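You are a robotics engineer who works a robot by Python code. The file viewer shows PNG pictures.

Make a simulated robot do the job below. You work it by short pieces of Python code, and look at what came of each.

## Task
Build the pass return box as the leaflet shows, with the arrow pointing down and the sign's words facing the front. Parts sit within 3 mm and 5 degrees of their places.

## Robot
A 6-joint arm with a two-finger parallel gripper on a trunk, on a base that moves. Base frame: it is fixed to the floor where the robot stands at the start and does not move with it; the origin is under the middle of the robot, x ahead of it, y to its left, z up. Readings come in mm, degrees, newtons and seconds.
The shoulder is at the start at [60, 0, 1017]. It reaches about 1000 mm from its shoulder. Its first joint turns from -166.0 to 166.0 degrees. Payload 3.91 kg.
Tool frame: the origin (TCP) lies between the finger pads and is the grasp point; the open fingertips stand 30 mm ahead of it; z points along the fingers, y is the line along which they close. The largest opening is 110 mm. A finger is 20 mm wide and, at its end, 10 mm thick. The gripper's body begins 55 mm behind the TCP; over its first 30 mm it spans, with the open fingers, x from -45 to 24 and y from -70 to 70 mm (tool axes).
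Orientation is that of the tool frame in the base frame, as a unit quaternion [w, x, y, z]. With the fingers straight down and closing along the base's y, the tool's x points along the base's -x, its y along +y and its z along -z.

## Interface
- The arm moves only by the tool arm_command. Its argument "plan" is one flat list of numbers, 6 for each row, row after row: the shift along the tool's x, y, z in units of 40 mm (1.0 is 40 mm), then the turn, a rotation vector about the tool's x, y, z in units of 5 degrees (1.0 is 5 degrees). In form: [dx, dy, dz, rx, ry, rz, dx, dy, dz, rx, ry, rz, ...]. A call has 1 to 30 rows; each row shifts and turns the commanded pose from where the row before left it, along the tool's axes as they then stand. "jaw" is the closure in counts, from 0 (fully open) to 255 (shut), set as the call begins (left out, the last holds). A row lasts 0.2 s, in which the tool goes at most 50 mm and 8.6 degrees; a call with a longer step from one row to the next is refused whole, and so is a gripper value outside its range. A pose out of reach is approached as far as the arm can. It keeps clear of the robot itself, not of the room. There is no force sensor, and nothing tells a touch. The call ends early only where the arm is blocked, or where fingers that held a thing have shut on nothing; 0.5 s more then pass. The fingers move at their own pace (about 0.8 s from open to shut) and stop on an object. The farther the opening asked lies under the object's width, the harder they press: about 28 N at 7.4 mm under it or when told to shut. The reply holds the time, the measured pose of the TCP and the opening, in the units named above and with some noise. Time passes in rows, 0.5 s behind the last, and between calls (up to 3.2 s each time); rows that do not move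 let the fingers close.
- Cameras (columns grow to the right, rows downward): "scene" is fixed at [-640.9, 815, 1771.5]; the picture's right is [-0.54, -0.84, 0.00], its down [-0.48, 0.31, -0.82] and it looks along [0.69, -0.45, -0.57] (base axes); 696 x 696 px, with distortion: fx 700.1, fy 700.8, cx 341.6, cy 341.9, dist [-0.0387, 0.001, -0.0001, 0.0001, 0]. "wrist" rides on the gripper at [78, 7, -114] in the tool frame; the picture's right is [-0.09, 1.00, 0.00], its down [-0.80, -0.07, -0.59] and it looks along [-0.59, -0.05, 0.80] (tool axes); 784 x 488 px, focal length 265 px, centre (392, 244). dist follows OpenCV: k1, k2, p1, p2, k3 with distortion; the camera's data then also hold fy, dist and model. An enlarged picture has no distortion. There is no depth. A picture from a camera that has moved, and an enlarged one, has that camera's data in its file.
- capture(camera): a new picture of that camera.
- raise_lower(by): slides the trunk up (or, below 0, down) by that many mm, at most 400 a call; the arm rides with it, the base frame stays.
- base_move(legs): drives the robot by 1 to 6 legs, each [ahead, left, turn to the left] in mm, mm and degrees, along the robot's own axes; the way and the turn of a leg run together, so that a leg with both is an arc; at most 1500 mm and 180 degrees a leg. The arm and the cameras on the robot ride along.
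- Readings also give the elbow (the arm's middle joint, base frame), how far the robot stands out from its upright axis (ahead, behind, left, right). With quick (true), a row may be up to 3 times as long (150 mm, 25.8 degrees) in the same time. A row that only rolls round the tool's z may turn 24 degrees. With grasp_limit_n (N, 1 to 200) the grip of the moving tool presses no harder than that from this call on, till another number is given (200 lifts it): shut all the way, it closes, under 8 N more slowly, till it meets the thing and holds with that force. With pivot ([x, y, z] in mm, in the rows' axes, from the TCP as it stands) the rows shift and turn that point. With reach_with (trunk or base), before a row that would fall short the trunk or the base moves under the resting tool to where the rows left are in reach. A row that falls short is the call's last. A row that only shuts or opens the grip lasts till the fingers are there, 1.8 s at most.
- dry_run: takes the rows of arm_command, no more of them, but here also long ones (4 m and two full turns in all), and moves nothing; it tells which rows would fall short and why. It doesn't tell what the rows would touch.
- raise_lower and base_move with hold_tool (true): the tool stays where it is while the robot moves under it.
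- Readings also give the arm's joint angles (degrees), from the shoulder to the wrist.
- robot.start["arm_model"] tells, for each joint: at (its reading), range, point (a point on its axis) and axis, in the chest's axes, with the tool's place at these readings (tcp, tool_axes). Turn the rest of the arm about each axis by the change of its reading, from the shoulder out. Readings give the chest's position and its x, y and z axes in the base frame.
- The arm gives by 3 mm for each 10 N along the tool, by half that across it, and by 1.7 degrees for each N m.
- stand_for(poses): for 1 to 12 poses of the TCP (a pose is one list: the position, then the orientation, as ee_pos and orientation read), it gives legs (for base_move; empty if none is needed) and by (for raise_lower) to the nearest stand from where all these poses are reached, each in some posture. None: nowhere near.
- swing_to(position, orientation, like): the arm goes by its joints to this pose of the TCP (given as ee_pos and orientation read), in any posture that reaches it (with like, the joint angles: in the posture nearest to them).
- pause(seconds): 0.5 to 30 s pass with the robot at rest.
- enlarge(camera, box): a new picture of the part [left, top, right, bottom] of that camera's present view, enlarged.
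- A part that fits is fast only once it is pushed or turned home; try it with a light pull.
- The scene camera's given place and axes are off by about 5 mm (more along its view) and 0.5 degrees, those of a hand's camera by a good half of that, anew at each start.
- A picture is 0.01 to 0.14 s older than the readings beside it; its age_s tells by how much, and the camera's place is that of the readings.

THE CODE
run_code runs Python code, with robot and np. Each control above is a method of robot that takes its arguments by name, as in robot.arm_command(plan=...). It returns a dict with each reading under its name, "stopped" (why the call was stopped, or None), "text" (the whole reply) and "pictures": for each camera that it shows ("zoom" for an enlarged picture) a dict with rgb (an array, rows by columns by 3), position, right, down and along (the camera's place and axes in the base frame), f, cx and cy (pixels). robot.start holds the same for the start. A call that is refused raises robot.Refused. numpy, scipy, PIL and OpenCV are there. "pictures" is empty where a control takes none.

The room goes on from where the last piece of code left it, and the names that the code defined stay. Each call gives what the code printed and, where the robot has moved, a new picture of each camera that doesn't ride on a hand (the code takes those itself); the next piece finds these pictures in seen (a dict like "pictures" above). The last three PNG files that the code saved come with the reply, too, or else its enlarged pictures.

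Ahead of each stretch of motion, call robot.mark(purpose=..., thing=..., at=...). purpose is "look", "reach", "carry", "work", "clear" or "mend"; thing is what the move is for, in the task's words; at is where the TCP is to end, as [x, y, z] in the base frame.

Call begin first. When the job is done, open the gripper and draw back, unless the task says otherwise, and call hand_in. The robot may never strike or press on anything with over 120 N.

Request:
begin()

```text
The code runs in /workdir/runs/start0.
clock: 0.0
ee_pos: [209.6, -423.2, 1098.4]
orientation: [0.0, 0.0, 1.0, 0.001]
finger_gap: 110.0
joint angles: [62.0, 20.7, 0.0, 82.9, 0.0, 76.5, -62.0]
elbow: [109.8, -94.8, 1437.6]
trunk travel left (down, up): [-432.0, 108.0]
robot x, y, heading: [2.9, 0.7, -0.1]
stands out: [318.0, 280.0, 280.0, 493.0]
chest position: [-0.3, -1.5, 1017.1]
chest axes: [[1.0, 0.0, 0.0], [0.0, 1.0, 0.0012], [0.0, -0.0012, 1.0]]
at 0 s; pictures: scene
```

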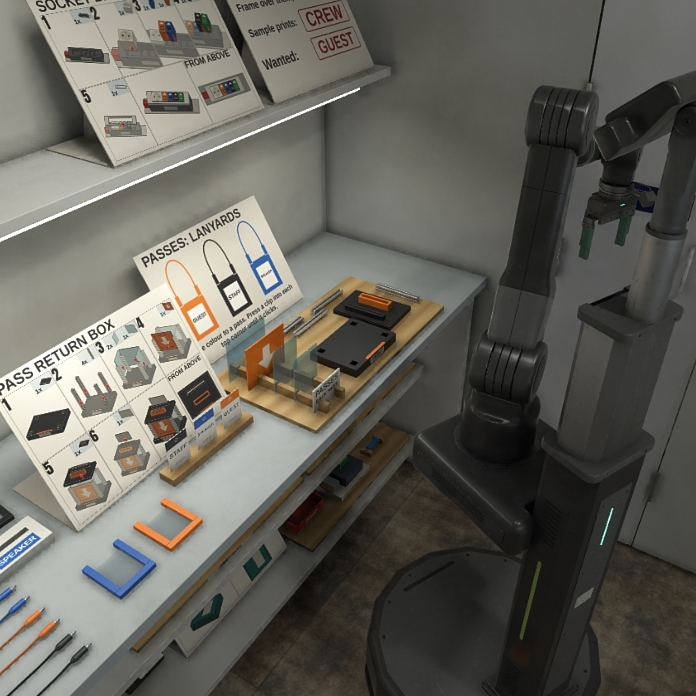

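```python
print(robot.start.keys())
print(robot.start['arm_model'])
print(robot.start['text'])
from PIL import Image
def save(p,name):
    Image.fromarray(p['rgb']).save(name)
r=robot.enlarge(camera='scene',box=[0,280,240,520]); print(r['text']); save(r['pictures']['zoom'],'a.png')
r=robot.enlarge(camera='scene',box=[210,235,450,475]); save(r['pictures']['zoom'],'b.png')
print({k:v for k,v in r['pictures']['zoom'].items() if k!='rgb'})
r=robot.capture(camera='wrist'); save(r['pictures']['wrist'],'c.png')
print({k:v for k,v in r['pictures']['wrist'].items() if k!='rgb'})
```

```text
dict_keys(['stopped', 'text', 'clock', 'ee_pos', 'orientation', 'finger_gap', 'joint angles', 'elbow', 'trunk travel left (down, up)', 'robot x, y, heading', 'stands out', 'chest position', 'chest axes', 'pictures', 'arm_model'])
{'at': [61.98, 20.65, 0.0, 82.86, -0.01, 76.48, -61.98], 'range': [[-164.0, 164.0], [-84.0, 118.0], [0.0, 0.0], [2.0, 152.0], [-164.0, 164.0], [-115.0, 115.0], [-172.0, 172.0]], 'point': [[60.0, 1.0, -179.9], [60.0, 1.2, 0.1], [81.3, -38.8, 120.9], [109.2, -90.9, 420.2], [156.4, -179.5, 344.8], [210.7, -420.3, 287.9], [210.7, -420.4, 217.9]], 'axis': [[0.0, -0.0012, -1.0], [0.8828, 0.4698, -0.0005], [0.0, 0.0, 0.0], [0.8828, 0.4698, -0.0005], [0.4568, -0.8586, -0.2326], [0.8828, 0.4698, -0.0007], [-0.0001, -0.0013, -1.0]], 'slides': [False, False, False, False, False, False, False], 'tcp': [210.7, -420.6, 82.9], 'tool_axes': [[-1.0, 0.0, 0.0001], [0.0, 1.0, -0.0013], [-0.0001, -0.0013, -1.0]]}
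clock: 0.0
ee_pos: [209.6, -423.2, 1098.4]
orientation: [0.0, 0.0, 1.0, 0.001]
finger_gap: 110.0
joint angles: [62.0, 20.7, 0.0, 82.9, 0.0, 76.5, -62.0]
elbow: [109.8, -94.8, 1437.6]
trunk travel left (down, up): [-432.0, 108.0]
robot x, y, heading: [2.9, 0.7, -0.1]
stands out: [318.0, 280.0, 280.0, 493.0]
chest position: [-0.3, -1.5, 1017.1]
chest axes: [[1.0, 0.0, 0.0], [0.0, 1.0, 0.0012], [0.0, -0.0012, 1.0]]
2.85 times; it has an f, cx and cy of its own
{'position': array([-640.9,  815. , 1771.5]), 'right': array([-0.5438, -0.8392,  0.    ]), 'down': array([-0.4753,  0.308 , -0.8241]), 'along': array([ 0.6916, -0.4482, -0.5664]), 'f': 2024.8, 'cx': 381.7, 'cy': 309.9, 'age_s': 0.097}
{'position': array([ 133.8, -417. , 1211.8]), 'right': array([0.0881, 0.9961, 0.0013]), 'down': array([ 0.8007, -0.0716,  0.5947]), 'along': array([ 0.5926, -0.0514, -0.8039]), 'f': 265.2, 'cx': 392.0, 'cy': 244.0, 'age_s': 0.024}
at 0 s; pictures: a.png, b.png, c.png
```

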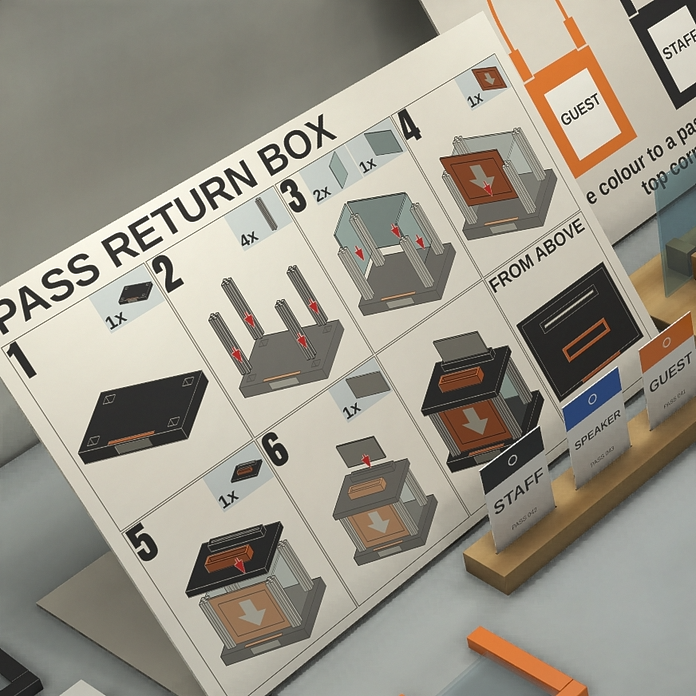

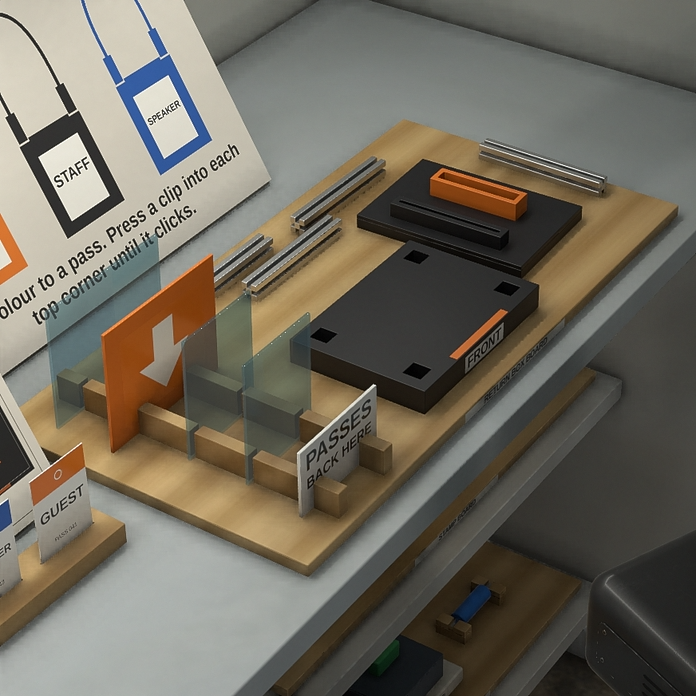

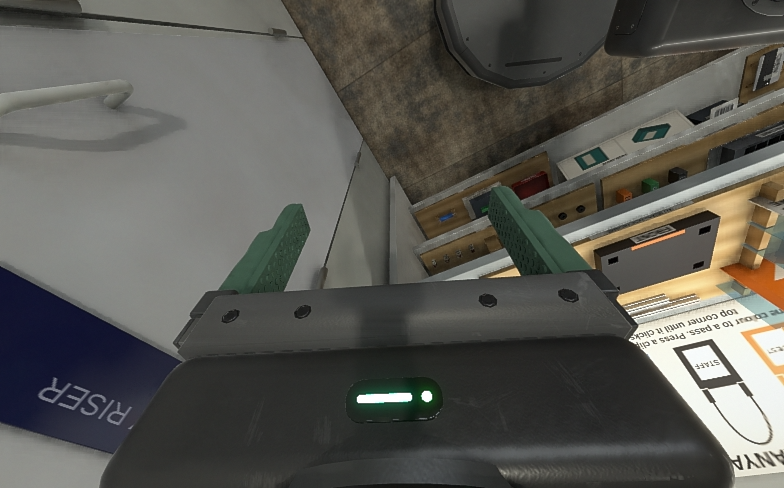

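```python
def zoom(box,name,cam='scene'):
    r=robot.enlarge(camera=cam,box=box); p=r['pictures']['zoom']; save(p,name); return p
zoom([10,360,130,480],'a.png');zoom([90,290,210,410],'b.png');zoom([120,345,240,465],'c.png')
```

```text
at 0 s; pictures: a.png, b.png, c.png
```

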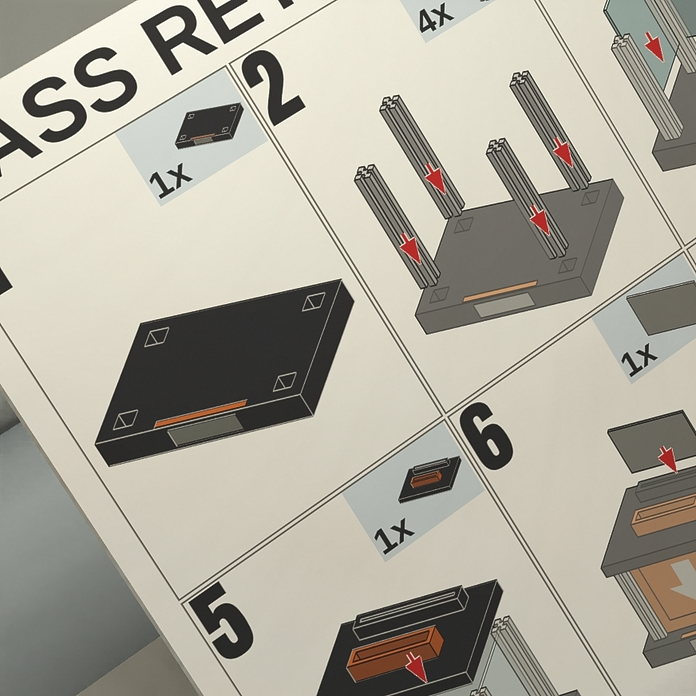

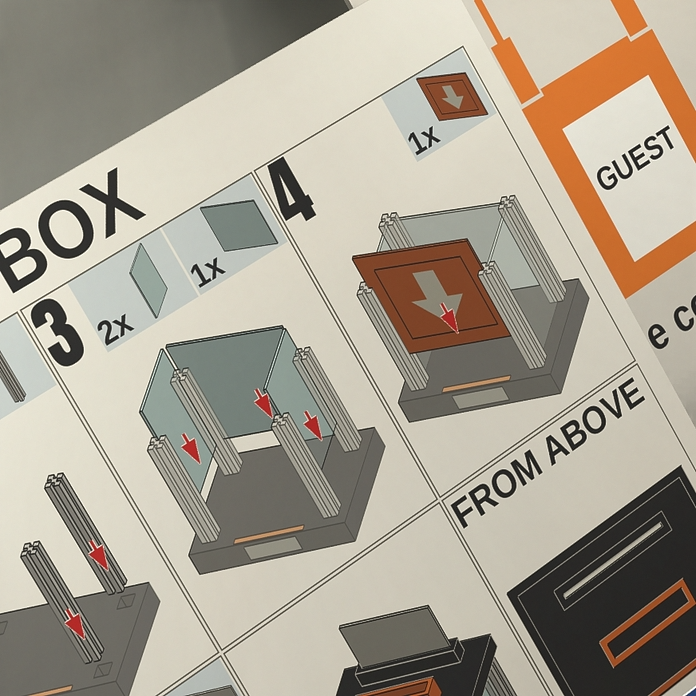

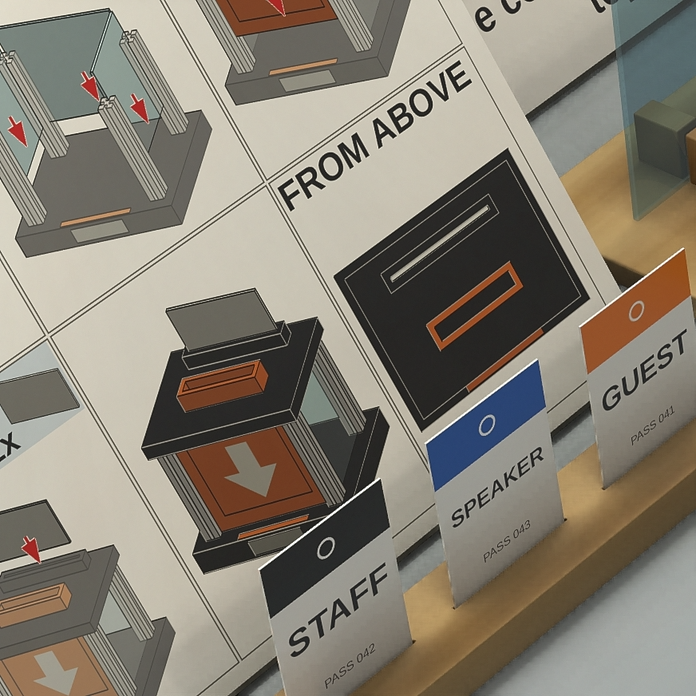

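```python
zoom([45,410,165,530],'a.png');Z1=zoom([215,305,345,435],'b.png');Z2=zoom([305,265,425,385],'c.png')
```

```text
at 0 s; pictures: a.png, b.png, c.png
```

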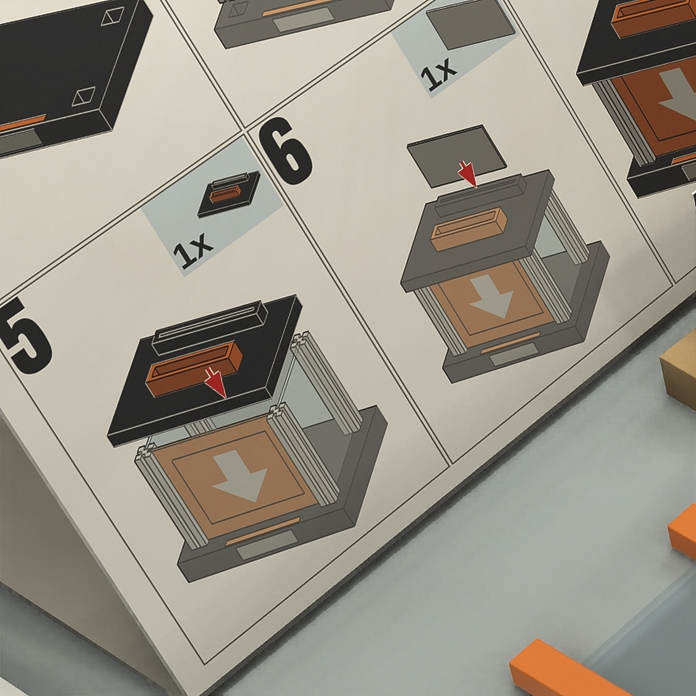

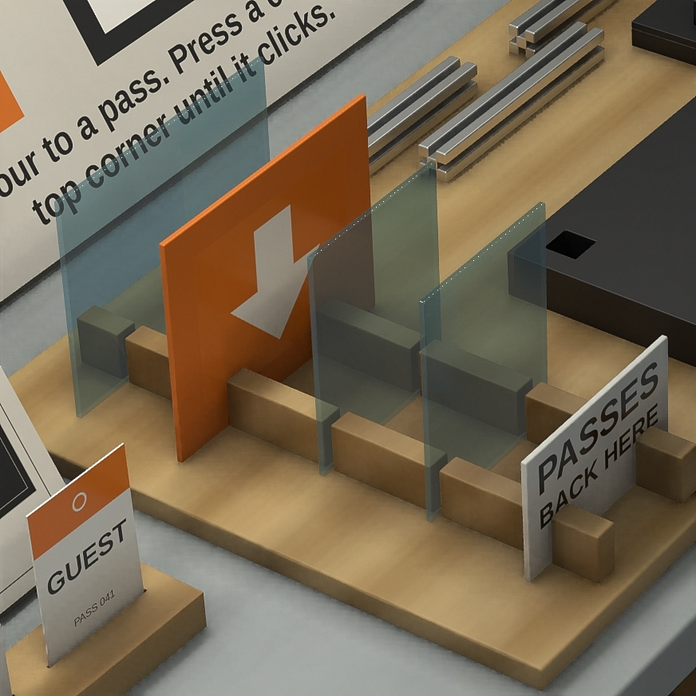

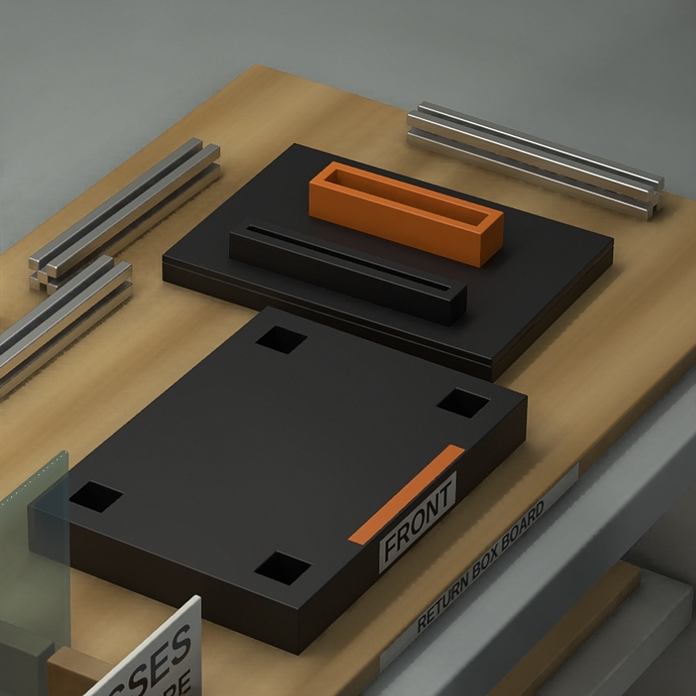

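```python
W1=zoom([585,190,745,330],'a.png','wrist')
print({k:v for k,v in W1.items() if k!='rgb'}, W1['rgb'].shape)
S0=robot.start['pictures']['scene'];print({k:v for k,v in S0.items() if k!='rgb'})
W2=zoom([680,140,784,340],'b.png','wrist')
Z3=zoom([400,40,696,336],'c.png')
```

```text
{'position': array([ 133.8, -417. , 1211.8]), 'right': array([0.0881, 0.9961, 0.0013]), 'down': array([ 0.8007, -0.0716,  0.5947]), 'along': array([ 0.5926, -0.0514, -0.8039]), 'f': 924.4, 'cx': -559.6, 'cy': 188.2, 'age_s': 0.024} (488, 784, 3)
{'position': array([-640.9,  815. , 1771.5]), 'right': array([-0.5438, -0.8392,  0.    ]), 'down': array([-0.4753,  0.308 , -0.8241]), 'along': array([ 0.6916, -0.4482, -0.5664]), 'f': 700.1, 'cx': 341.6, 'cy': 341.9, 'fy': 700.8, 'dist': array([-0.0387,  0.001 , -0.0001,  0.0001,  0.    ]), 'model': 'radial', 'age_s': 0.097}
at 0 s; pictures: a.png, b.png, c.png
```

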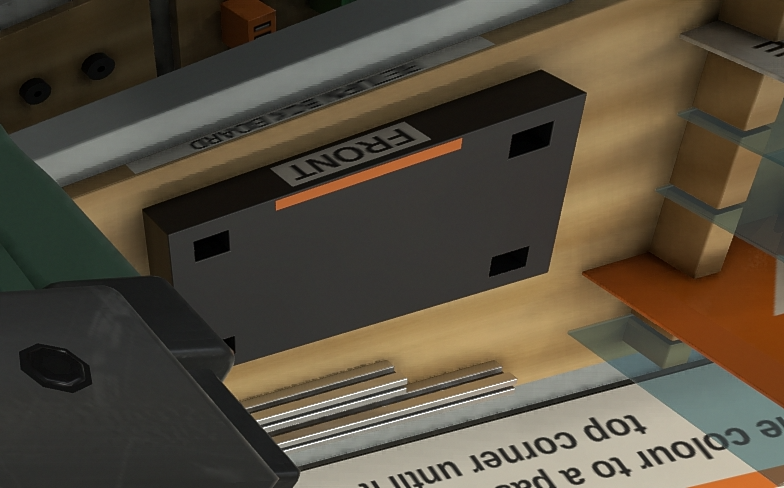

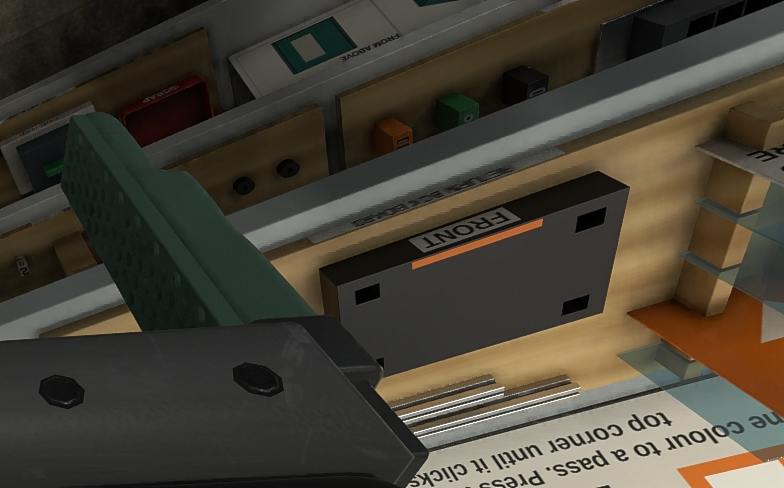

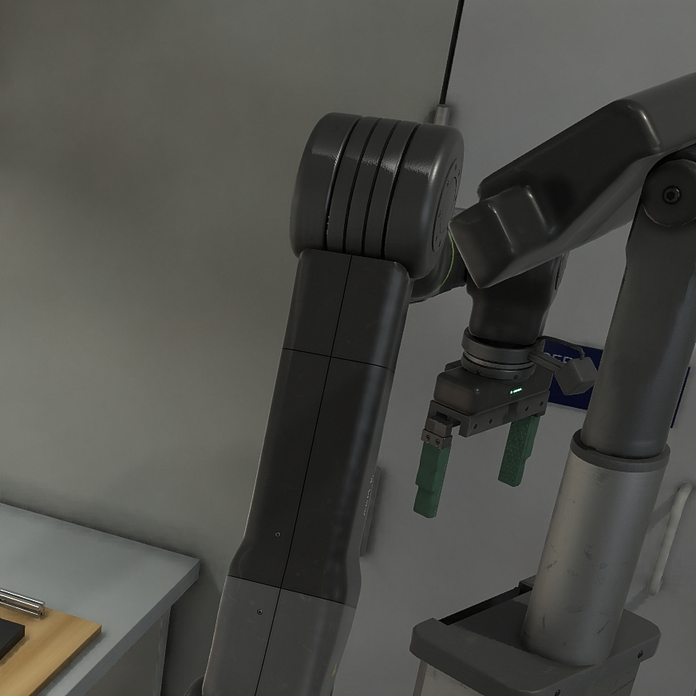

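```python
import cv2
from scipy.spatial.transform import Rotation as Rot
np.set_printoptions(precision=2,suppress=True,linewidth=160)
def ray(p,u,v):
    if 'dist' in p:
        K=np.array([[p['f'],0,p['cx']],[0,p['fy'],p['cy']],[0,0,1]])
        x,y=cv2.undistortPoints(np.array([[[u,v]]],float),K,np.array(p['dist']))[0,0]
    else:
        x=(u-p['cx'])/p['f'];y=(v-p['cy'])/p['f']
    d=p['along']+x*p['right']+y*p['down']
    return np.array(p['position'],float),d/np.linalg.norm(d)
def tri(obs):
    A=np.zeros((3,3));b=np.zeros(3);R=[]
    for p,u,v in obs:
        o,d=ray(p,u,v);M=np.eye(3)-np.outer(d,d);A+=M;b+=M@o;R.append((o,M))
    X=np.linalg.solve(A,b)
    return X,[round(float(np.linalg.norm(M@(X-o))),2) for o,M in R]
def onz(p,u,v,z):
    o,d=ray(p,u,v);return o+d*(z-o[2])/d[2]
def proj(p,X):
    X=np.asarray(X,float)-p['position'];z=X@p['along']
    x=X@p['right']/z;y=X@p['down']/z
    if 'dist' in p:
        k1,k2,p1,p2,k3=p['dist'];r2=x*x+y*y;s=1+k1*r2+k2*r2*r2
        x,y=x*s+2*p1*x*y+p2*(r2+2*x*x),y*s+p1*(r2+2*y*y)+2*p2*x*y
    return np.stack([p['cx']+p['f']*x,p['cy']+p.get('fy',p['f'])*y],-1)
for n,a,b in [('cFL',(299,610),(586,93)),('cFR',(527,396),(168,235)),('cBL',(27,507),(548,272)),('hFL',(283,568),(531,140)),('hFR',(464,402),(212,245)),('hBL',(96,496),(509,262)),('FLbot',(299,654),(541,70)),('FRbot',(526,439),(143,210))]:
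    print(n,*tri([(Z2,*a),(W1,*b)]))
for s in (55,-55): print(proj(Z3,[209.6,-423.2+s*60/55,1068.4]))
```

```text
cFL [401.03 102.23 831.65] [4.48, 4.48]
cFR [473.51 -61.64 831.33] [4.59, 4.59]
cBL [518.68 154.45 831.34] [4.84, 4.84]
hFL [426.8   92.28 831.95] [4.35, 4.35]
hFR [482.64 -36.06 832.07] [4.16, 4.16]
hBL [508.65 127.97 832.23] [4.58, 4.58]
FLbot [401.   101.92 809.87] [4.32, 4.32]
FRbot [473.22 -61.83 809.81] [4.81, 4.81]
[425.66 508.16]
[509.98 477.02]
at 0 s; pictures: none, as the robot has not moved
```

```python
ZB=zoom([210,235,450,475],'a.png')
def show(n,p,pts,z):
    P=np.array([onz(p,*q,z) for q in pts]);print(n,[tuple(np.round(x[:2],0)) for x in P], np.round(np.linalg.norm(np.diff(P,axis=0),axis=1),1), np.round(np.degrees(np.arctan2(*np.diff(P,axis=0)[:,1::-1].T)),1));return P
np.set_printoptions(legacy='1.25')
z0=812
show('base',Z2,[(299,610),(527,396),(267,306),(27,507),(299,610)],z0+22)
show('basebot',Z2,[(299,654),(526,439)],z0)
show('holes',Z2,[(283,568),(464,402),(282,339),(96,496),(283,568)],z0+22)
show('hole',Z2,[(255,574),(289,586),(311,563),(276,551),(255,574)],z0+22)
show('lid',Z2,[(163,255),(492,360),(613,238),(295,143),(163,255)],z0+14)
show('lidb',Z2,[(163,281),(613,264)],z0)
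show('post4',Z2,[(413,106),(657,181)],z0+16)
show('post3',Z2,[(40,264),(209,142)],z0+16)
show('post2',Z1,[(432,152),(594,25)],z0+16)
show('post1',Z1,[(371,140),(464,60)],z0+16)
show('board',ZB,[(307,568),(678,204),(404,120),(0,430)],z0)
for n,b,t,t2 in [('back',(78,417),(57,196),(264,57)),('front',(180,462),(162,244),(364,96)),('s1',(323,476),(310,256),(434,161)),('s2',(430,521),(422,301),(543,202)),('sign',(529,581),(524,462),(665,336))]:
    B=onz(Z1,*b,z0);o,d=ray(Z1,*t);s=(B-o)[:2]@d[:2]/(d[:2]@d[:2]);T=o+s*d;T2=onz(Z1,*t2,T[2]);print(n,B,T,T2,np.linalg.norm(T2-T),np.degrees(np.arctan2(*(T2-T)[1::-1])))
show('table',S0,[(487,277),(327,231),(74,695)],z0-10)
```

```text
base [(392.0, 106.0), (463.0, -57.0), (580.0, -4.0), (508.0, 159.0), (392.0, 106.0)] [177.3 127.8 178.2 127.4] [ -66.2   24.1  113.9 -155.5]
basebot [(392.0, 105.0), (463.0, -57.0)] [177.2] [-66.4]
holes [(418.0, 96.0), (474.0, -32.0), (555.0, 5.0), (499.0, 131.0), (418.0, 96.0)] [139.4  88.8 138.4  88.9] [ -66.3   24.4  113.6 -156.3]
hole [(421.0, 107.0), (407.0, 100.0), (415.0, 85.0), (429.0, 92.0), (421.0, 107.0)] [15.3 17.5 15.8 17.4] [-153.9  -63.3   26.6  118.3]
lid [(650.0, 4.0), (503.0, -68.0), (554.0, -172.0), (700.0, -100.0), (650.0, 4.0)] [164.  115.3 163.1 114.9] [-154.   -64.    26.2  115.6]
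lidb [(651.0, 4.0), (554.0, -173.0)] [201.4] [-118.9]
post4 [(695.0, -163.0), (579.0, -216.0)] [127.8] [-155.3]
post3 [(671.0, 55.0), (719.0, -65.0)] [129.5] [-67.9]
post2 [(602.0, 142.0), (655.0, 23.0)] [130.3] [-66.2]
post1 [(626.0, 160.0), (662.0, 91.0)] [78.5] [-62.9]
board [(289.0, 275.0), (527.0, -262.0), (792.0, -139.0), (554.0, 391.0)] [586.6 291.6 581.3] [-66.1  24.8 114.2]
back [531.2  353.61 812.  ] [530.57 352.01 923.63] [577.89 233.86 923.63] 127.2764261260535 -68.17414864639935
front [481.03 331.47 812.  ] [480.58 330.42 921.42] [531.3  211.51 921.42] 129.27341710759572 -66.90016436081513
s1 [441.02 286.57 812.  ] [440.66 285.83 922.2 ] [472.15 211.78 922.2 ] 80.47212389929508 -66.96679493584661
s2 [392.19 264.24 812.  ] [391.71 263.34 921.4 ] [423.9  189.24 921.4 ] 80.78877223407592 -66.51939326065863
sign [338.75 249.96 812.  ] [339.03 250.46 871.84] [377.85 160.89 871.84] 97.62330952221608 -66.57425239800568
table [(591.0, -474.0), (1090.0, -251.0), (6.0, 850.0)] [ 546.5 1545.5] [ 24.  134.6]
at 0 s; pictures: a.png
```

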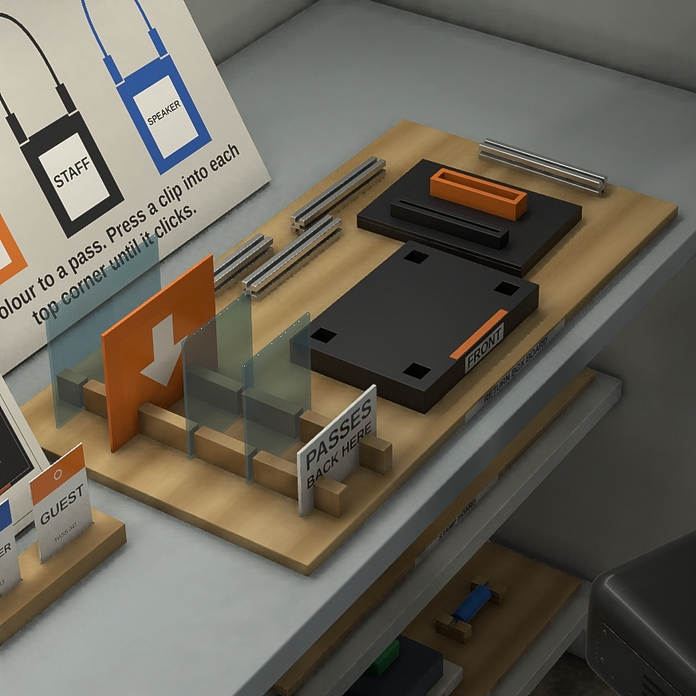

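```python
FL=zoom([195,195,355,295],'a.png','wrist');FR=zoom([460,180,620,280],'b.png','wrist');ZH=zoom([560,160,670,270],'c.png')
for i in range(5):
    r=robot.capture(camera='wrist');print(r['text'].replace('\n',' ')[:200], r['pictures']['wrist']['position'],r['pictures']['wrist']['along']*100)
```

```text
taken [ 133.8 -417.  1211.8] [ 59.26  -5.14 -80.39]
taken [ 133.8 -417.  1211.8] [ 59.26  -5.14 -80.39]
taken [ 133.8 -417.  1211.8] [ 59.26  -5.14 -80.39]
taken [ 133.8 -417.  1211.8] [ 59.26  -5.14 -80.39]
taken [ 133.8 -417.  1211.8] [ 59.26  -5.14 -80.39]
at 0 s; pictures: a.png, b.png, c.png
```

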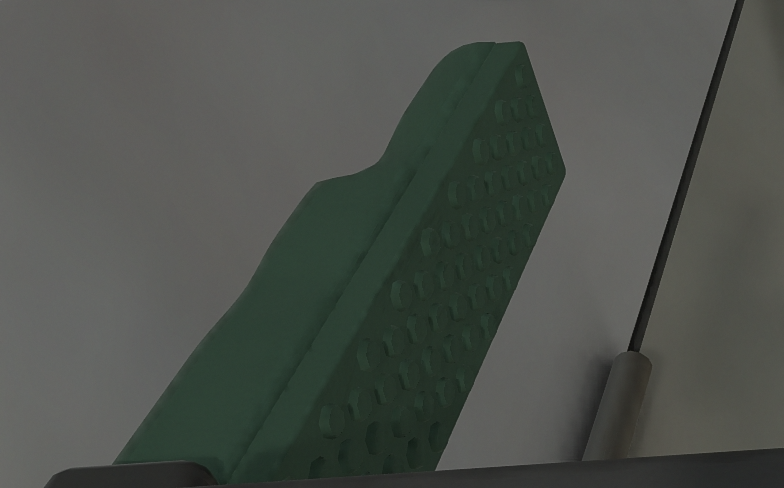

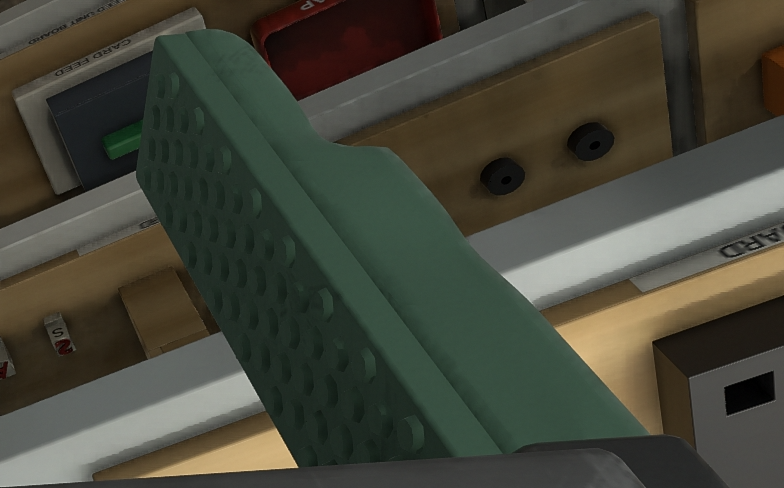

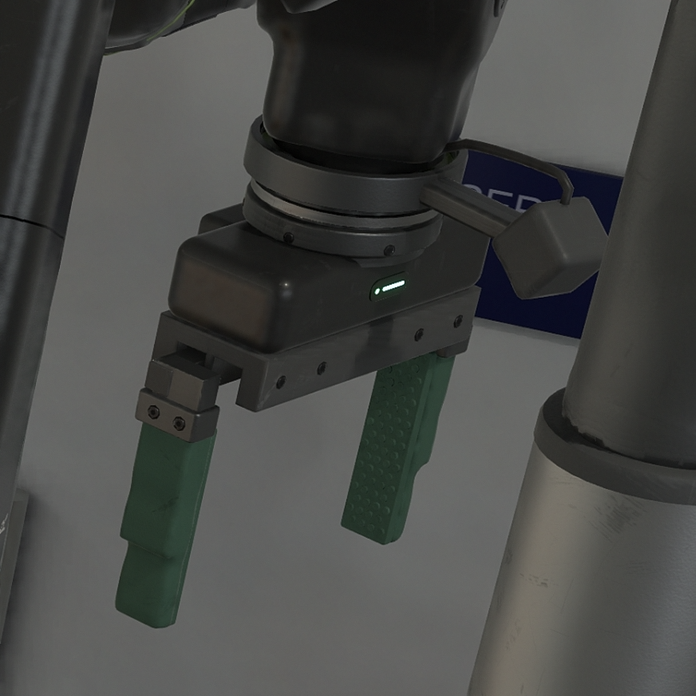

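```python
print(r.keys())
print([m for m in dir(robot) if not m.startswith('_')])
d=robot.dry_run(plan=[0,0,0,0,0,0]);print(d)
def Rq(q): return Rot.from_quat([q[1],q[2],q[3],q[0]]).as_matrix()
def qR(R):
    q=Rot.from_matrix(R).as_quat();return [float(q[3]),float(q[0]),float(q[1]),float(q[2])]
R0=Rq(robot.start['orientation']);p0=np.array(robot.start['ee_pos'])
np.set_printoptions(precision=4)
print(R0.T@(FL['position']-p0),[R0.T@FL[k] for k in ('right','down','along')])
for P,s in ((FL,-55),(FR,55)):
    for x in (10,-10):
        print(proj(P,FL['position']+R0@(np.array([x,s,30])-[78,7,-114])))
print(robot.start['ee_pos'],robot.start['orientation'])
```

```text
dict_keys(['stopped', 'text', 'taken', 'pictures'])
['Refused', 'start']
{'stopped': None, 'text': 'every row is in reach', 'every row is in reach': '', 'pictures': {}}
[  75.8       6.4268 -113.3874] [array([-0.0881,  0.9961,  0.0007]), array([-0.8007, -0.0704, -0.5948]), array([-0.5926, -0.053 ,  0.8038])]
[510.8235  21.0507]
[555.4519 157.2196]
[124.2763  20.6659]
[105.4916 166.911 ]
[209.6, -423.2, 1098.4] [0.0, 0.0, 1.0, 0.001]
at 0 s; pictures: scene
```

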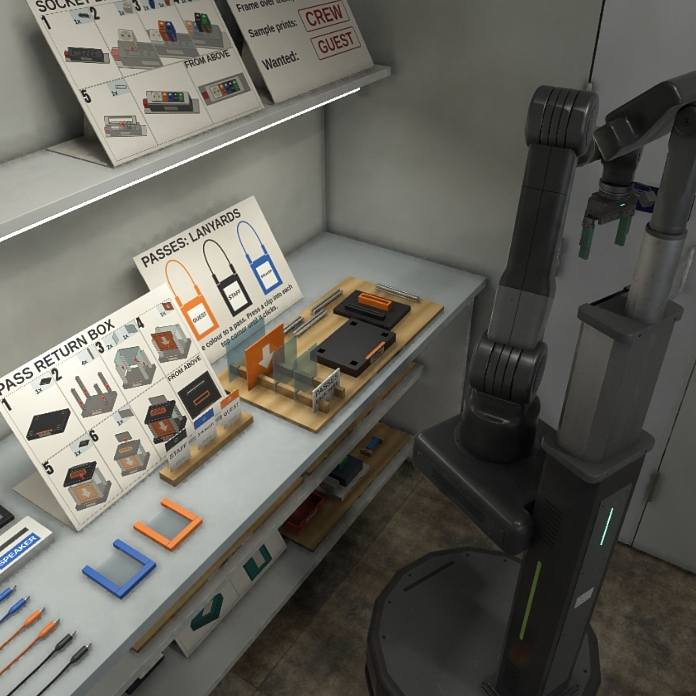

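```python
np.set_printoptions(precision=2)
TH=np.radians(24);RT=Rot.from_euler('z',TH).as_matrix()   # table frame -> base
def toT(X): return np.asarray(X,float)@RT
def toB(X): return np.asarray(X,float)@RT.T
def onplane(p,u,v,ax,val):
    o,d=ray(p,u,v);o=toT(o);d=toT(d);return o+d*(val-o[ax])/d[ax]
print('shelf corner',onplane(S0,392,68,1,-673),onplane(S0,392,76,1,-673))
print('lanyard bottom right',onplane(S0,304,299,2,800),onplane(S0,215,365,2,800))
b=onplane(S0,304,299,2,800);print('top',onplane(S0,253,196,1,b[1]))
b=onplane(S0,77,531,2,800);print('leaflet bl',b, onplane(S0,229,400,2,800));b=onplane(S0,229,400,2,800);print(onplane(S0,168,285,1,b[1]))
print('passes',onplane(S0,254,428,2,800),onplane(S0,175,487,2,800))
AM=robot.start['arm_model']
def fk(q,allp=False):
    Rr=np.eye(3);t=np.zeros(3);pts=[]
    for i in range(7):
        ax=np.array(AM['axis'][i]);pt=np.array(AM['point'][i]);pts.append(Rr@pt+t)
        if i==2: continue
        Ri=Rot.from_rotvec(ax/np.linalg.norm(ax)*np.radians(q[i]-AM['at'][i])).as_matrix()
        t=t+Rr@(pt-Ri@pt);Rr=Rr@Ri
    P=Rr@np.array(AM['tcp'])+t;RR=Rr@np.array(AM['tool_axes']).T
    if allp: return [CH+CA@x for x in pts]
    return CH+CA@P,CA@RR
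CH=np.array(robot.start['chest position']);CA=np.array(robot.start['chest axes']).T
from scipy.optimize import least_squares
IDX=[0,1,3,4,5,6]
def ik(p,R,q0):
    def f(x):
        q=np.zeros(7);q[IDX]=x;P,RR=fk(q);return np.r_[P-p,200*Rot.from_matrix(RR@R.T).as_rotvec()]
    s=least_squares(f,np.array(q0,float)[IDX],method='lm');q=np.zeros(7);q[IDX]=s.x;return q,s.cost
def ori(yaw,tilt):
    # table frame; yaw: heading of tool +x (deg, 0=+U, 90=+V) when vertical; tilt>0: fingers lean toward that heading
    h=np.array([np.cos(np.radians(yaw)),np.sin(np.radians(yaw)),0]);up=np.array([0,0,1.]);t=np.radians(tilt)
    z=h*np.sin(t)-up*np.cos(t);x=h*np.cos(t)+up*np.sin(t)
    return np.stack([x,np.cross(z,x),z],1)
q=np.array(robot.start['joint angles'])
print(toT(p0))
for n,p,o in [('look',[480,-430,1050],(150,0)),('p4 far',[566,-432,841],(180,45)),('mid',[520,-330,1050],(135,0)),('BR',[510,-200,945],(90,-45)),('mid',[560,-260,1000],(90,0)),('p3',[635,-349,841],(90,45)),('mid',[560,-260,1000],(90,0)),('FR',[421,-200,945],(90,-45)),('FL',[421,-60,945],(90,-45)),('BL',[510,-60,945],(90,-45)),('mid',[560,-260,1000],(90,0)),('p1',[642,-183,841],(90,45)),('mid',[560,-260,1000],(135,0)),('panel',[465,40,940],(90,0)),('side',[465,-220,1080],(180,0)),('front',[421,-150,1080],(90,0))]:
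    q,c=ik(toB(p),RT@ori(*o),q);print(n,q,round(c,3),[toT(x).round() for x in fk(q,True)[3:6:2]])
```

```text
shelf corner [ 679.99 -673.   1327.91] [ 679.09 -673.   1307.59]
lanyard bottom right [ 712.81 -295.    800.  ] [713.36  62.02 800.  ]
top [ 865.2 -295.  1059.8]
leaflet bl [587.55 570.78 800.  ] [601.23 142.86 800.  ]
[ 738.01  142.86 1046.33]
passes [497.43 184.67 800.  ] [517.09 397.14 800.  ]
[  19.35 -471.86 1098.4 ]
look [13.25 40.56  0.   61.05 -0.   78.39 -7.25] 0.0 [array([ 247., -171., 1376.]), array([ 480., -430., 1255.])]
p4 far [  3.32  86.38   0.    16.9  -21.3  116.67 -30.  ] 0.0 [array([ 433., -220., 1094.]), array([ 711., -432.,  986.])]
mid [ 2.55 36.63  0.   67.63 -0.   75.73 18.45] 0.0 [array([ 248., -121., 1392.]), array([ 520., -330., 1255.])]
BR [-24.33  40.19   0.   103.89 -59.41  55.23 134.43] 0.0 [array([ 294.,  -23., 1378.]), array([ 510.,  -55., 1090.])]
mid [-5.74 39.6   0.   71.34 -0.   69.05 71.74] 0.0 [array([ 278.,  -98., 1380.]), array([ 560., -260., 1205.])]
p3 [ 10.95  78.8    0.    23.53  36.71 104.16  55.68] 0.0 [array([ 392., -261., 1150.]), array([ 635., -494.,  986.])]
mid [-5.74 39.6   0.   71.34 -0.   69.05 71.74] 0.0 [array([ 278.,  -98., 1380.]), array([ 560., -260., 1205.])]
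FR [-23.43  33.02   0.   119.49 -65.64  50.91 143.51] 0.0 [array([ 247.,  -27., 1405.]), array([ 421.,  -55., 1090.])]
FL [-47.26  34.07   0.   115.49 -47.33  62.07 148.22] 0.0 [array([ 238.,   54., 1401.]), array([ 421.,   85., 1090.])]
BL [-42.93  41.14   0.   100.6  -47.27  65.59 139.97] 0.0 [array([ 286.,   55., 1374.]), array([ 510.,   85., 1090.])]
mid [-5.74 39.6   0.   71.34 -0.   69.05 71.74] 0.0 [array([ 278.,  -98., 1380.]), array([ 560., -260., 1205.])]
p1 [-0.97 67.41  0.   48.91 40.7  86.23 55.75] 0.0 [array([ 402., -172., 1228.]), array([ 642., -328.,  986.])]
mid [-5.74 39.6   0.   71.35 -0.   69.05 26.74] 0.0 [array([ 278.,  -98., 1380.]), array([ 560., -260., 1205.])]
panel [-41.95  29.52   0.   100.8   -0.    49.68 107.95] 0.0 [array([ 215.,   27., 1416.]), array([ 465.,   40., 1145.])]
side [ -6.78  22.5    0.    83.73  -0.    73.76 -17.22] 0.0 [array([ 167.,  -60., 1434.]), array([ 465., -220., 1285.])]
front [-14.79  14.11   0.    94.35  -0.    71.53  80.79] 0.0 [array([ 110.,  -34., 1446.]), array([ 421., -150., 1285.])]
at 0 s; pictures: none, as the robot has not moved
```

```python
import time
from scipy.spatial.transform import Slerp, RotationSpline
from scipy.interpolate import PchipInterpolator
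CMD=[toT([210.6,-423.0,1098.6]),RT.T@R0]
LAST=robot.start;LOG=[]
def jawc(mm): return int(round(np.clip(255*(1-mm/110),0,255)))
def path(wps,v=40,w=7,start=None,ease=True):
    st=start or CMD
    P=np.array([st[0]]+[np.array(x[0],float) for x in wps]);Rs=Rot.from_matrix([st[1]]+[x[1] for x in wps])
    seg=np.maximum(np.linalg.norm(np.diff(P,axis=0),axis=1)/v,np.degrees((Rs[1:]*Rs[:-1].inv()).magnitude())/w)+1e-4
    s=np.r_[0,np.cumsum(seg)]
    ss=np.linspace(0,s[-1],600)
    Q=Rs.as_quat()
    for i in range(1,len(Q)):
        if Q[i]@Q[i-1]<0: Q[i]*=-1
    fp=PchipInterpolator(s,P);fq=PchipInterpolator(s,Q)
    PP=fp(ss);RR=Rot.from_quat(fq(ss))
    c=np.r_[0,np.cumsum(np.maximum(np.linalg.norm(np.diff(PP,axis=0),axis=1)/v,np.degrees((RR[1:]*RR[:-1].inv()).magnitude())/w)+1e-9)]
    n=max(1,int(np.ceil(c[-1]-1e-4)))
    while True:
        wt=np.ones(n)
        if ease and n>=3: wt[0]=.55;wt[-1]=.4
        if ease and n>=6: wt[-2]=.75
        if wt.sum()>=c[-1]-1e-4: break
        n+=1
    tt=np.interp(np.cumsum(wt)/wt.sum()*c[-1],c,ss)
    return [(fp(t),Rot.from_quat(fq(t)).as_matrix()) for t in tt]
def rows(poses,start=None):
    p,R=start or CMD;out=[]
    for p2,R2 in poses:
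        out+=list(R.T@(p2-p)/40)+list(np.degrees(Rot.from_matrix(R.T@R2).as_rotvec())/5);p,R=p2,R2
    return [float(x) for x in out]
def check(poses,verbose=True):
    q=np.array(LAST['joint angles'])
    for p,R in poses:
        q,c=ik(toB(p),RT@R,q)
        if verbose: print(p.round(),q.round(),round(c,2))
    print(len(poses),robot.dry_run(plan=rows(poses))['text'])
def meas(r):
    global CH,CA
    pm=toT(r['ee_pos']);Rm=RT.T@Rq(r['orientation']);pf,Rf=fk(r['joint angles'])
    e=lambda R: np.degrees(Rot.from_matrix(R@CMD[1].T).as_rotvec())
    print('t',r['clock'],'stop',r['stopped'],'cmd',CMD[0],'meas-cmd',pm-CMD[0],e(Rm),'fk-cmd',toT(pf)-CMD[0],e(RT.T@Rf),'gap',r['finger_gap'],'q',r['joint angles'],'chest',r['chest position'],r['trunk travel left (down, up)'])
def run(poses,jaw=None,**kw):
    global CMD,LAST
    if jaw is not None: kw['jaw']=jawc(jaw)
    r=robot.arm_command(plan=rows(poses),**kw)
    CMD=[np.array(poses[-1][0],float),poses[-1][1]];LAST=r;LOG.append((CMD,{k:v for k,v in r.items() if k!='pictures'}));meas(r)
    if r['stopped']: print(r['text'])
    return r
def mark(purpose,thing,p): robot.mark(purpose=purpose,thing=thing,at=[float(x) for x in toB(p)])
def T(p):
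    p=dict(p)
    for k in ('position','right','down','along'): p[k]=toT(p[k])
    return p
def mosaic(cam,box,sc):
    W,H=(784,488) if cam=='wrist' else (696,696)
    f0,cx0,cy0=(265.2,392,244) if cam=='wrist' else (700.1,341.6,341.9)
    l,t,r_,b=box;tw,th=W/sc,H/sc
    nx=max(1,int(np.ceil((r_-l-tw)/(tw*.94)-1e-6))+1);ny=max(1,int(np.ceil((b-t-th)/(th*.94)-1e-6))+1)
    out=np.zeros((int((b-t)*sc),int((r_-l)*sc),3),np.uint8);F=f0*sc;CX=(cx0-l)*sc;CY=(cy0-t)*sc
    for y in np.linspace(t,max(t,b-th),ny):
        for x in np.linspace(l,max(l,r_-tw),nx):
            p=robot.enlarge(camera=cam,box=[float(x),float(y),float(min(W,x+tw)),float(min(H,y+th))])['pictures']['zoom']
            k=F/p['f'];M=np.array([[k,0,CX-k*(p['cx']-.5)-.5],[0,k,CY-k*(p['cy']-.5)-.5]])
            im=cv2.warpAffine(p['rgb'],M,out.shape[1::-1],flags=cv2.INTER_CUBIC,borderMode=cv2.BORDER_REPLICATE)
            m=cv2.warpAffine(np.ones(p['rgb'].shape[:2],np.uint8),M,out.shape[1::-1],flags=cv2.INTER_NEAREST)
            out[m>0]=im[m>0]
    p=T(p);p.update(rgb=out,f=F,cx=CX-.5,cy=CY-.5,cam=cam,cmd=[CMD[0].copy(),CMD[1].copy()],read=LAST)
    return p
t0=time.time()
V0=mosaic('wrist',[560,150,784,350],5);SC0=mosaic('scene',[210,260,450,440],6);print(time.time()-t0)
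ps=path([([330,-430,1050],ori(135,20))]);check(ps)
mark('reach','post',[635,-349,841])
r=run(ps,jaw=32);print(r['text'],r['pictures'].keys())
V1=mosaic('wrist',[0,0,784,330],3);save(V1,'a.png')
```

```text
13.101192951202393
[  40. -469. 1096.] [ 59.  21.   0.  83.  -1.  77. -58.] 0.0
[  76. -465. 1090.] [ 54.  21.   0.  84.  -2.  77. -49.] 0.0
[ 111. -460. 1084.] [ 48.  22.   0.  84.  -3.  79. -42.] 0.0
[ 147. -455. 1079.] [ 44.  24.   0.  83.  -4.  80. -34.] 0.0
[ 182. -450. 1073.] [ 39.  26.   0.  82.  -4.  82. -27.] 0.0
[ 218. -445. 1068.] [ 35.  28.   0.  80.  -4.  85. -21.] 0.0
[ 253. -440. 1062.] [ 31.  31.   0.  77.  -3.  87. -15.] 0.0
[ 289. -436. 1056.] [27. 34.  0. 73. -2. 90. -9.] 0.0
[ 316. -432. 1052.] [25. 36.  0. 70. -1. 93. -5.] 0.0
[ 330. -430. 1050.] [24. 38.  0. 68. -1. 94. -3.] 0.0
10 every row is in reach
t 3.2 stop None cmd [ 330. -430. 1050.] meas-cmd [ 1.03  1.73 -0.1 ] [-0.18  0.01  0.21] fk-cmd [-0.78  2.81  0.08] [-0.23  0.14  0.28] gap 31.7 q [23.5, 37.2, 0.0, 69.0, -1.2, 93.7, -2.6] chest [1.9, 0.0, 1017.6] [-432.0, 108.0]
clock: 3.2
ee_pos: [476.6, -256.6, 1049.9]
orientation: [-0.17, 0.178, 0.969, 0.03]
finger_gap: 31.7
joint angles: [23.5, 37.2, 0.0, 69.0, -1.2, 93.7, -2.6]
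elbow: [263.1, -88.0, 1389.4]
joints allow a turn about the tool's z of: [170.0, -170.0]
trunk travel left (down, up): [-432.0, 108.0]
robot x, y, heading: [2.9, 0.7, -0.1]
stands out: [617.0, 280.0, 280.0, 331.0]
chest position: [1.9, 0.0, 1017.6]
chest axes: [[1.0, 0.0, -0.0011], [0.0, 1.0, 0.0008], [0.0011, -0.0008, 1.0]] dict_keys([])
at 3 s; pictures: scene
```

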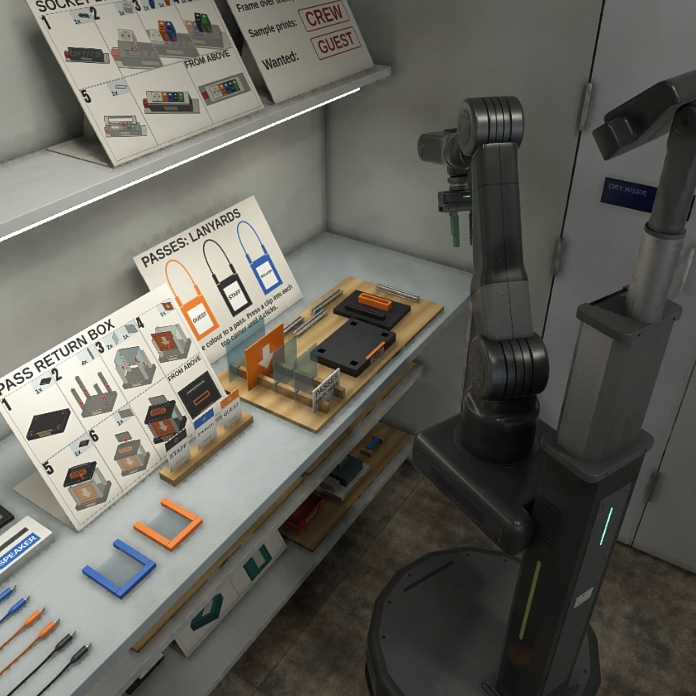

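View /workdir/runs/start0/a.png

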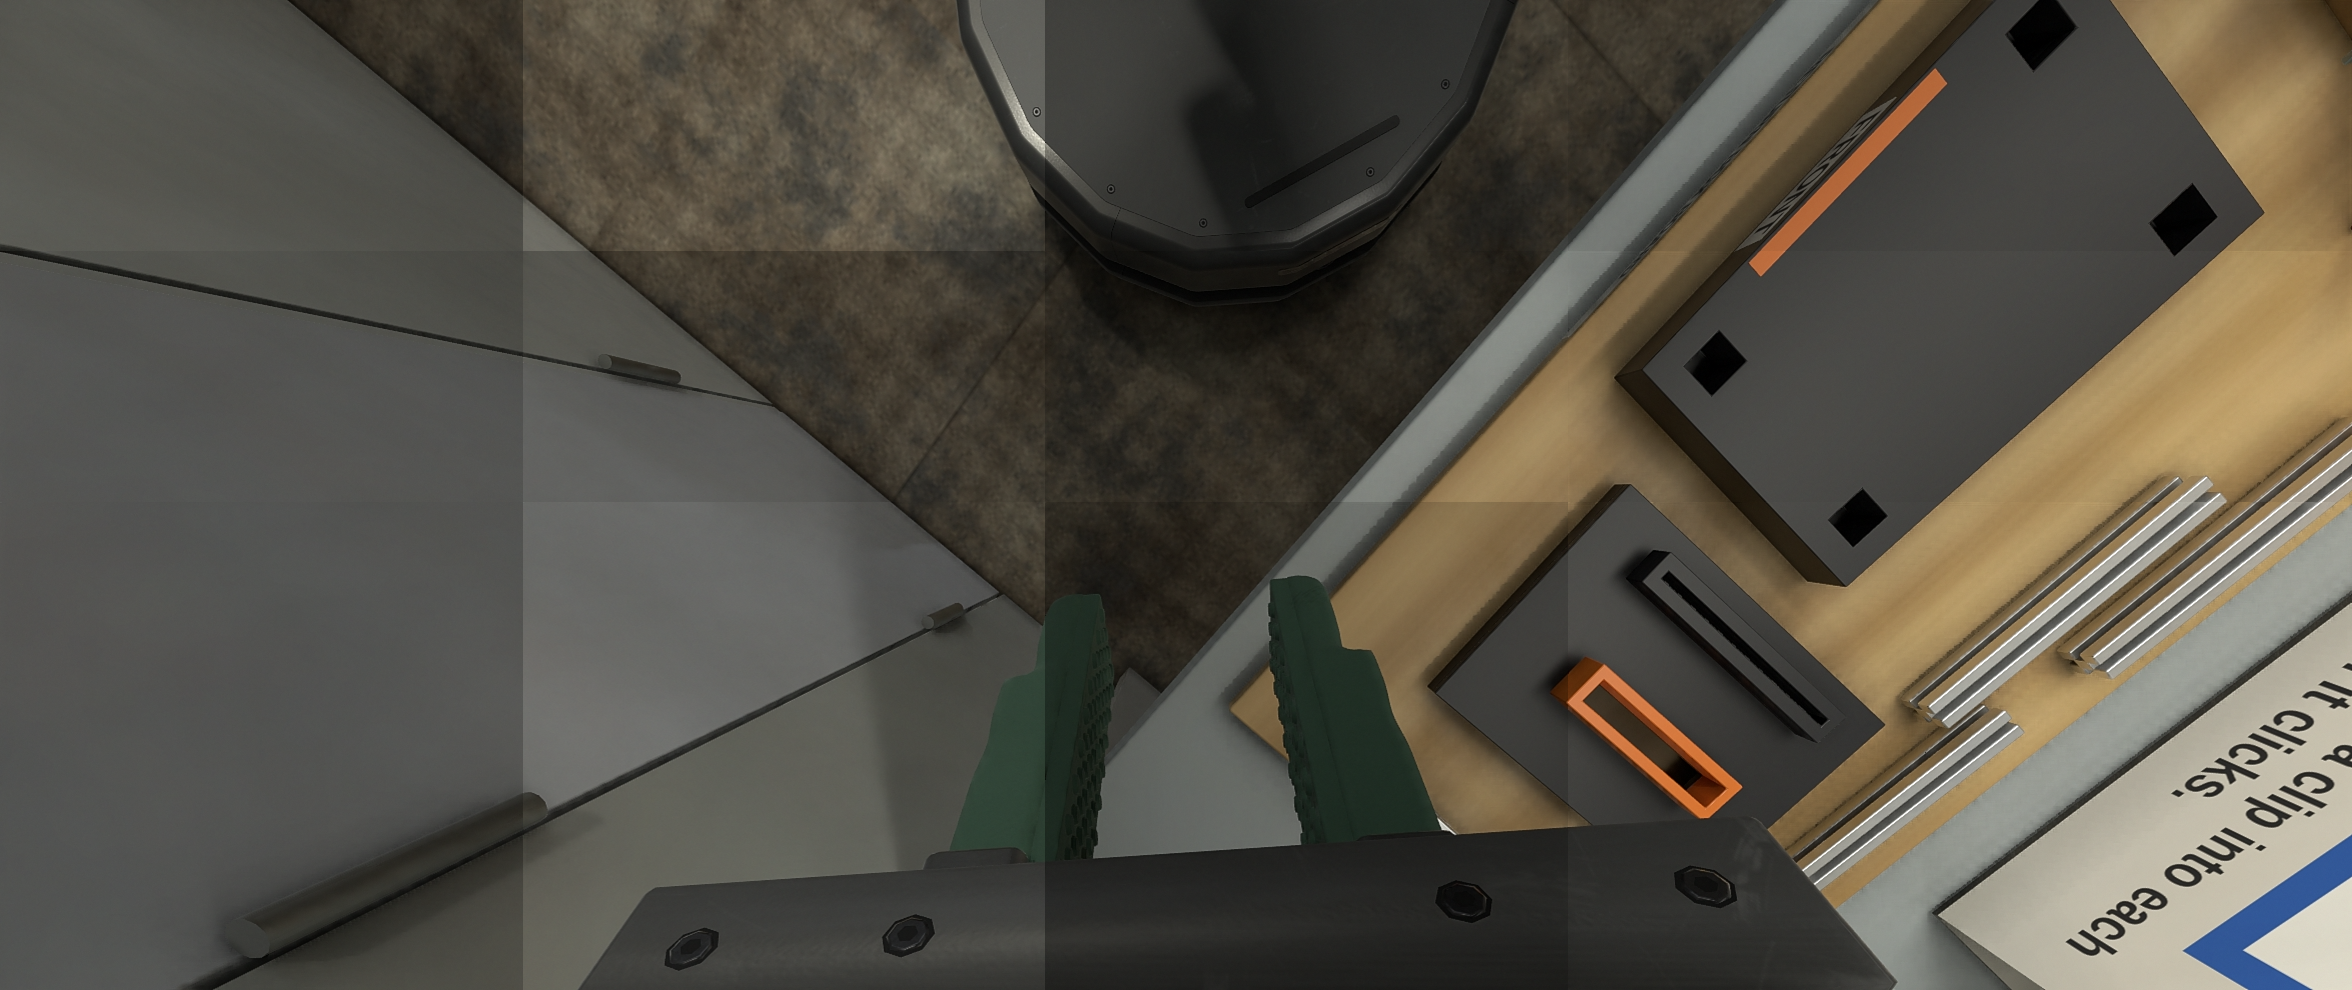

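```python
def mosaic(cam,box,sc):
    W,H=(784,488) if cam=='wrist' else (696,696)
    f0,cx0,cy0=(265.2,392,244) if cam=='wrist' else (700.1,341.6,341.9)
    l,t,r_,b=box;tw,th=W/sc,H/sc
    nx=max(1,int(np.ceil((r_-l-tw)/(tw*.88)-1e-6))+1);ny=max(1,int(np.ceil((b-t-th)/(th*.88)-1e-6))+1)
    sh=(int((b-t)*sc),int((r_-l)*sc));acc=np.zeros(sh+(3,),np.float32);wa=np.zeros(sh,np.float32);F=f0*sc;CX=(cx0-l)*sc;CY=(cy0-t)*sc
    wt=np.outer(np.minimum(np.arange(H)+1,H-np.arange(H)),np.minimum(np.arange(W)+1,W-np.arange(W))).astype(np.float32)
    for y in np.linspace(t,max(t,b-th),ny):
        for x in np.linspace(l,max(l,r_-tw),nx):
            p=robot.enlarge(camera=cam,box=[float(x),float(y),float(min(W,x+tw)),float(min(H,y+th))])['pictures']['zoom']
            k=F/p['f'];M=np.array([[k,0,CX-k*(p['cx']-.5)-.5],[0,k,CY-k*(p['cy']-.5)-.5]])
            im=cv2.warpAffine(p['rgb'],M,sh[::-1],flags=cv2.INTER_CUBIC,borderMode=cv2.BORDER_REPLICATE)
            m=cv2.warpAffine(wt,M,sh[::-1],flags=cv2.INTER_NEAREST)
            acc+=im*m[...,None];wa+=m
    out=(acc/np.maximum(wa,1e-6)[...,None]).clip(0,255).astype(np.uint8)
    p=T(p);p.update(rgb=out,f=F,cx=CX-.5,cy=CY-.5,cam=cam,cmd=[CMD[0].copy(),CMD[1].copy()],read=LAST)
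    return p
def view(p,name,box=None,mx=1100,gam=1.0):
    im=p['rgb'] if isinstance(p,dict) else p
    if box: im=im[max(0,box[1]):box[3],max(0,box[0]):box[2]]
    s=min(mx/im.shape[1],mx/im.shape[0])
    if s<1: im=cv2.resize(im,None,fx=s,fy=s,interpolation=cv2.INTER_AREA)
    if gam!=1: im=(255*(im/255.)**gam).astype(np.uint8)
    Image.fromarray(im).save(name);return min(s,1)
V1=mosaic('wrist',[460,0,784,310],5)
ps=path([([450,-425,1010],ori(115,28)),([545,-415,965],ori(100,34))]);check(ps,False)
r=run(ps)
V2=mosaic('wrist',[150,0,620,290],4);save(V2,'v2.png')
```

```text
8 every row is in reach
t 5.3 stop None cmd [ 545. -415.  965.] meas-cmd [1.99 1.47 0.7 ] [-0.27  0.11  0.08] fk-cmd [-0.42  3.15  2.7 ] [-0.34  0.11  0.14] gap 31.7 q [15.5, 63.5, 0.0, 33.1, 22.2, 109.0, 42.9] chest [2.2, -0.5, 1017.5] [-432.0, 108.0]
at 5 s; pictures: scene, v2.png
```

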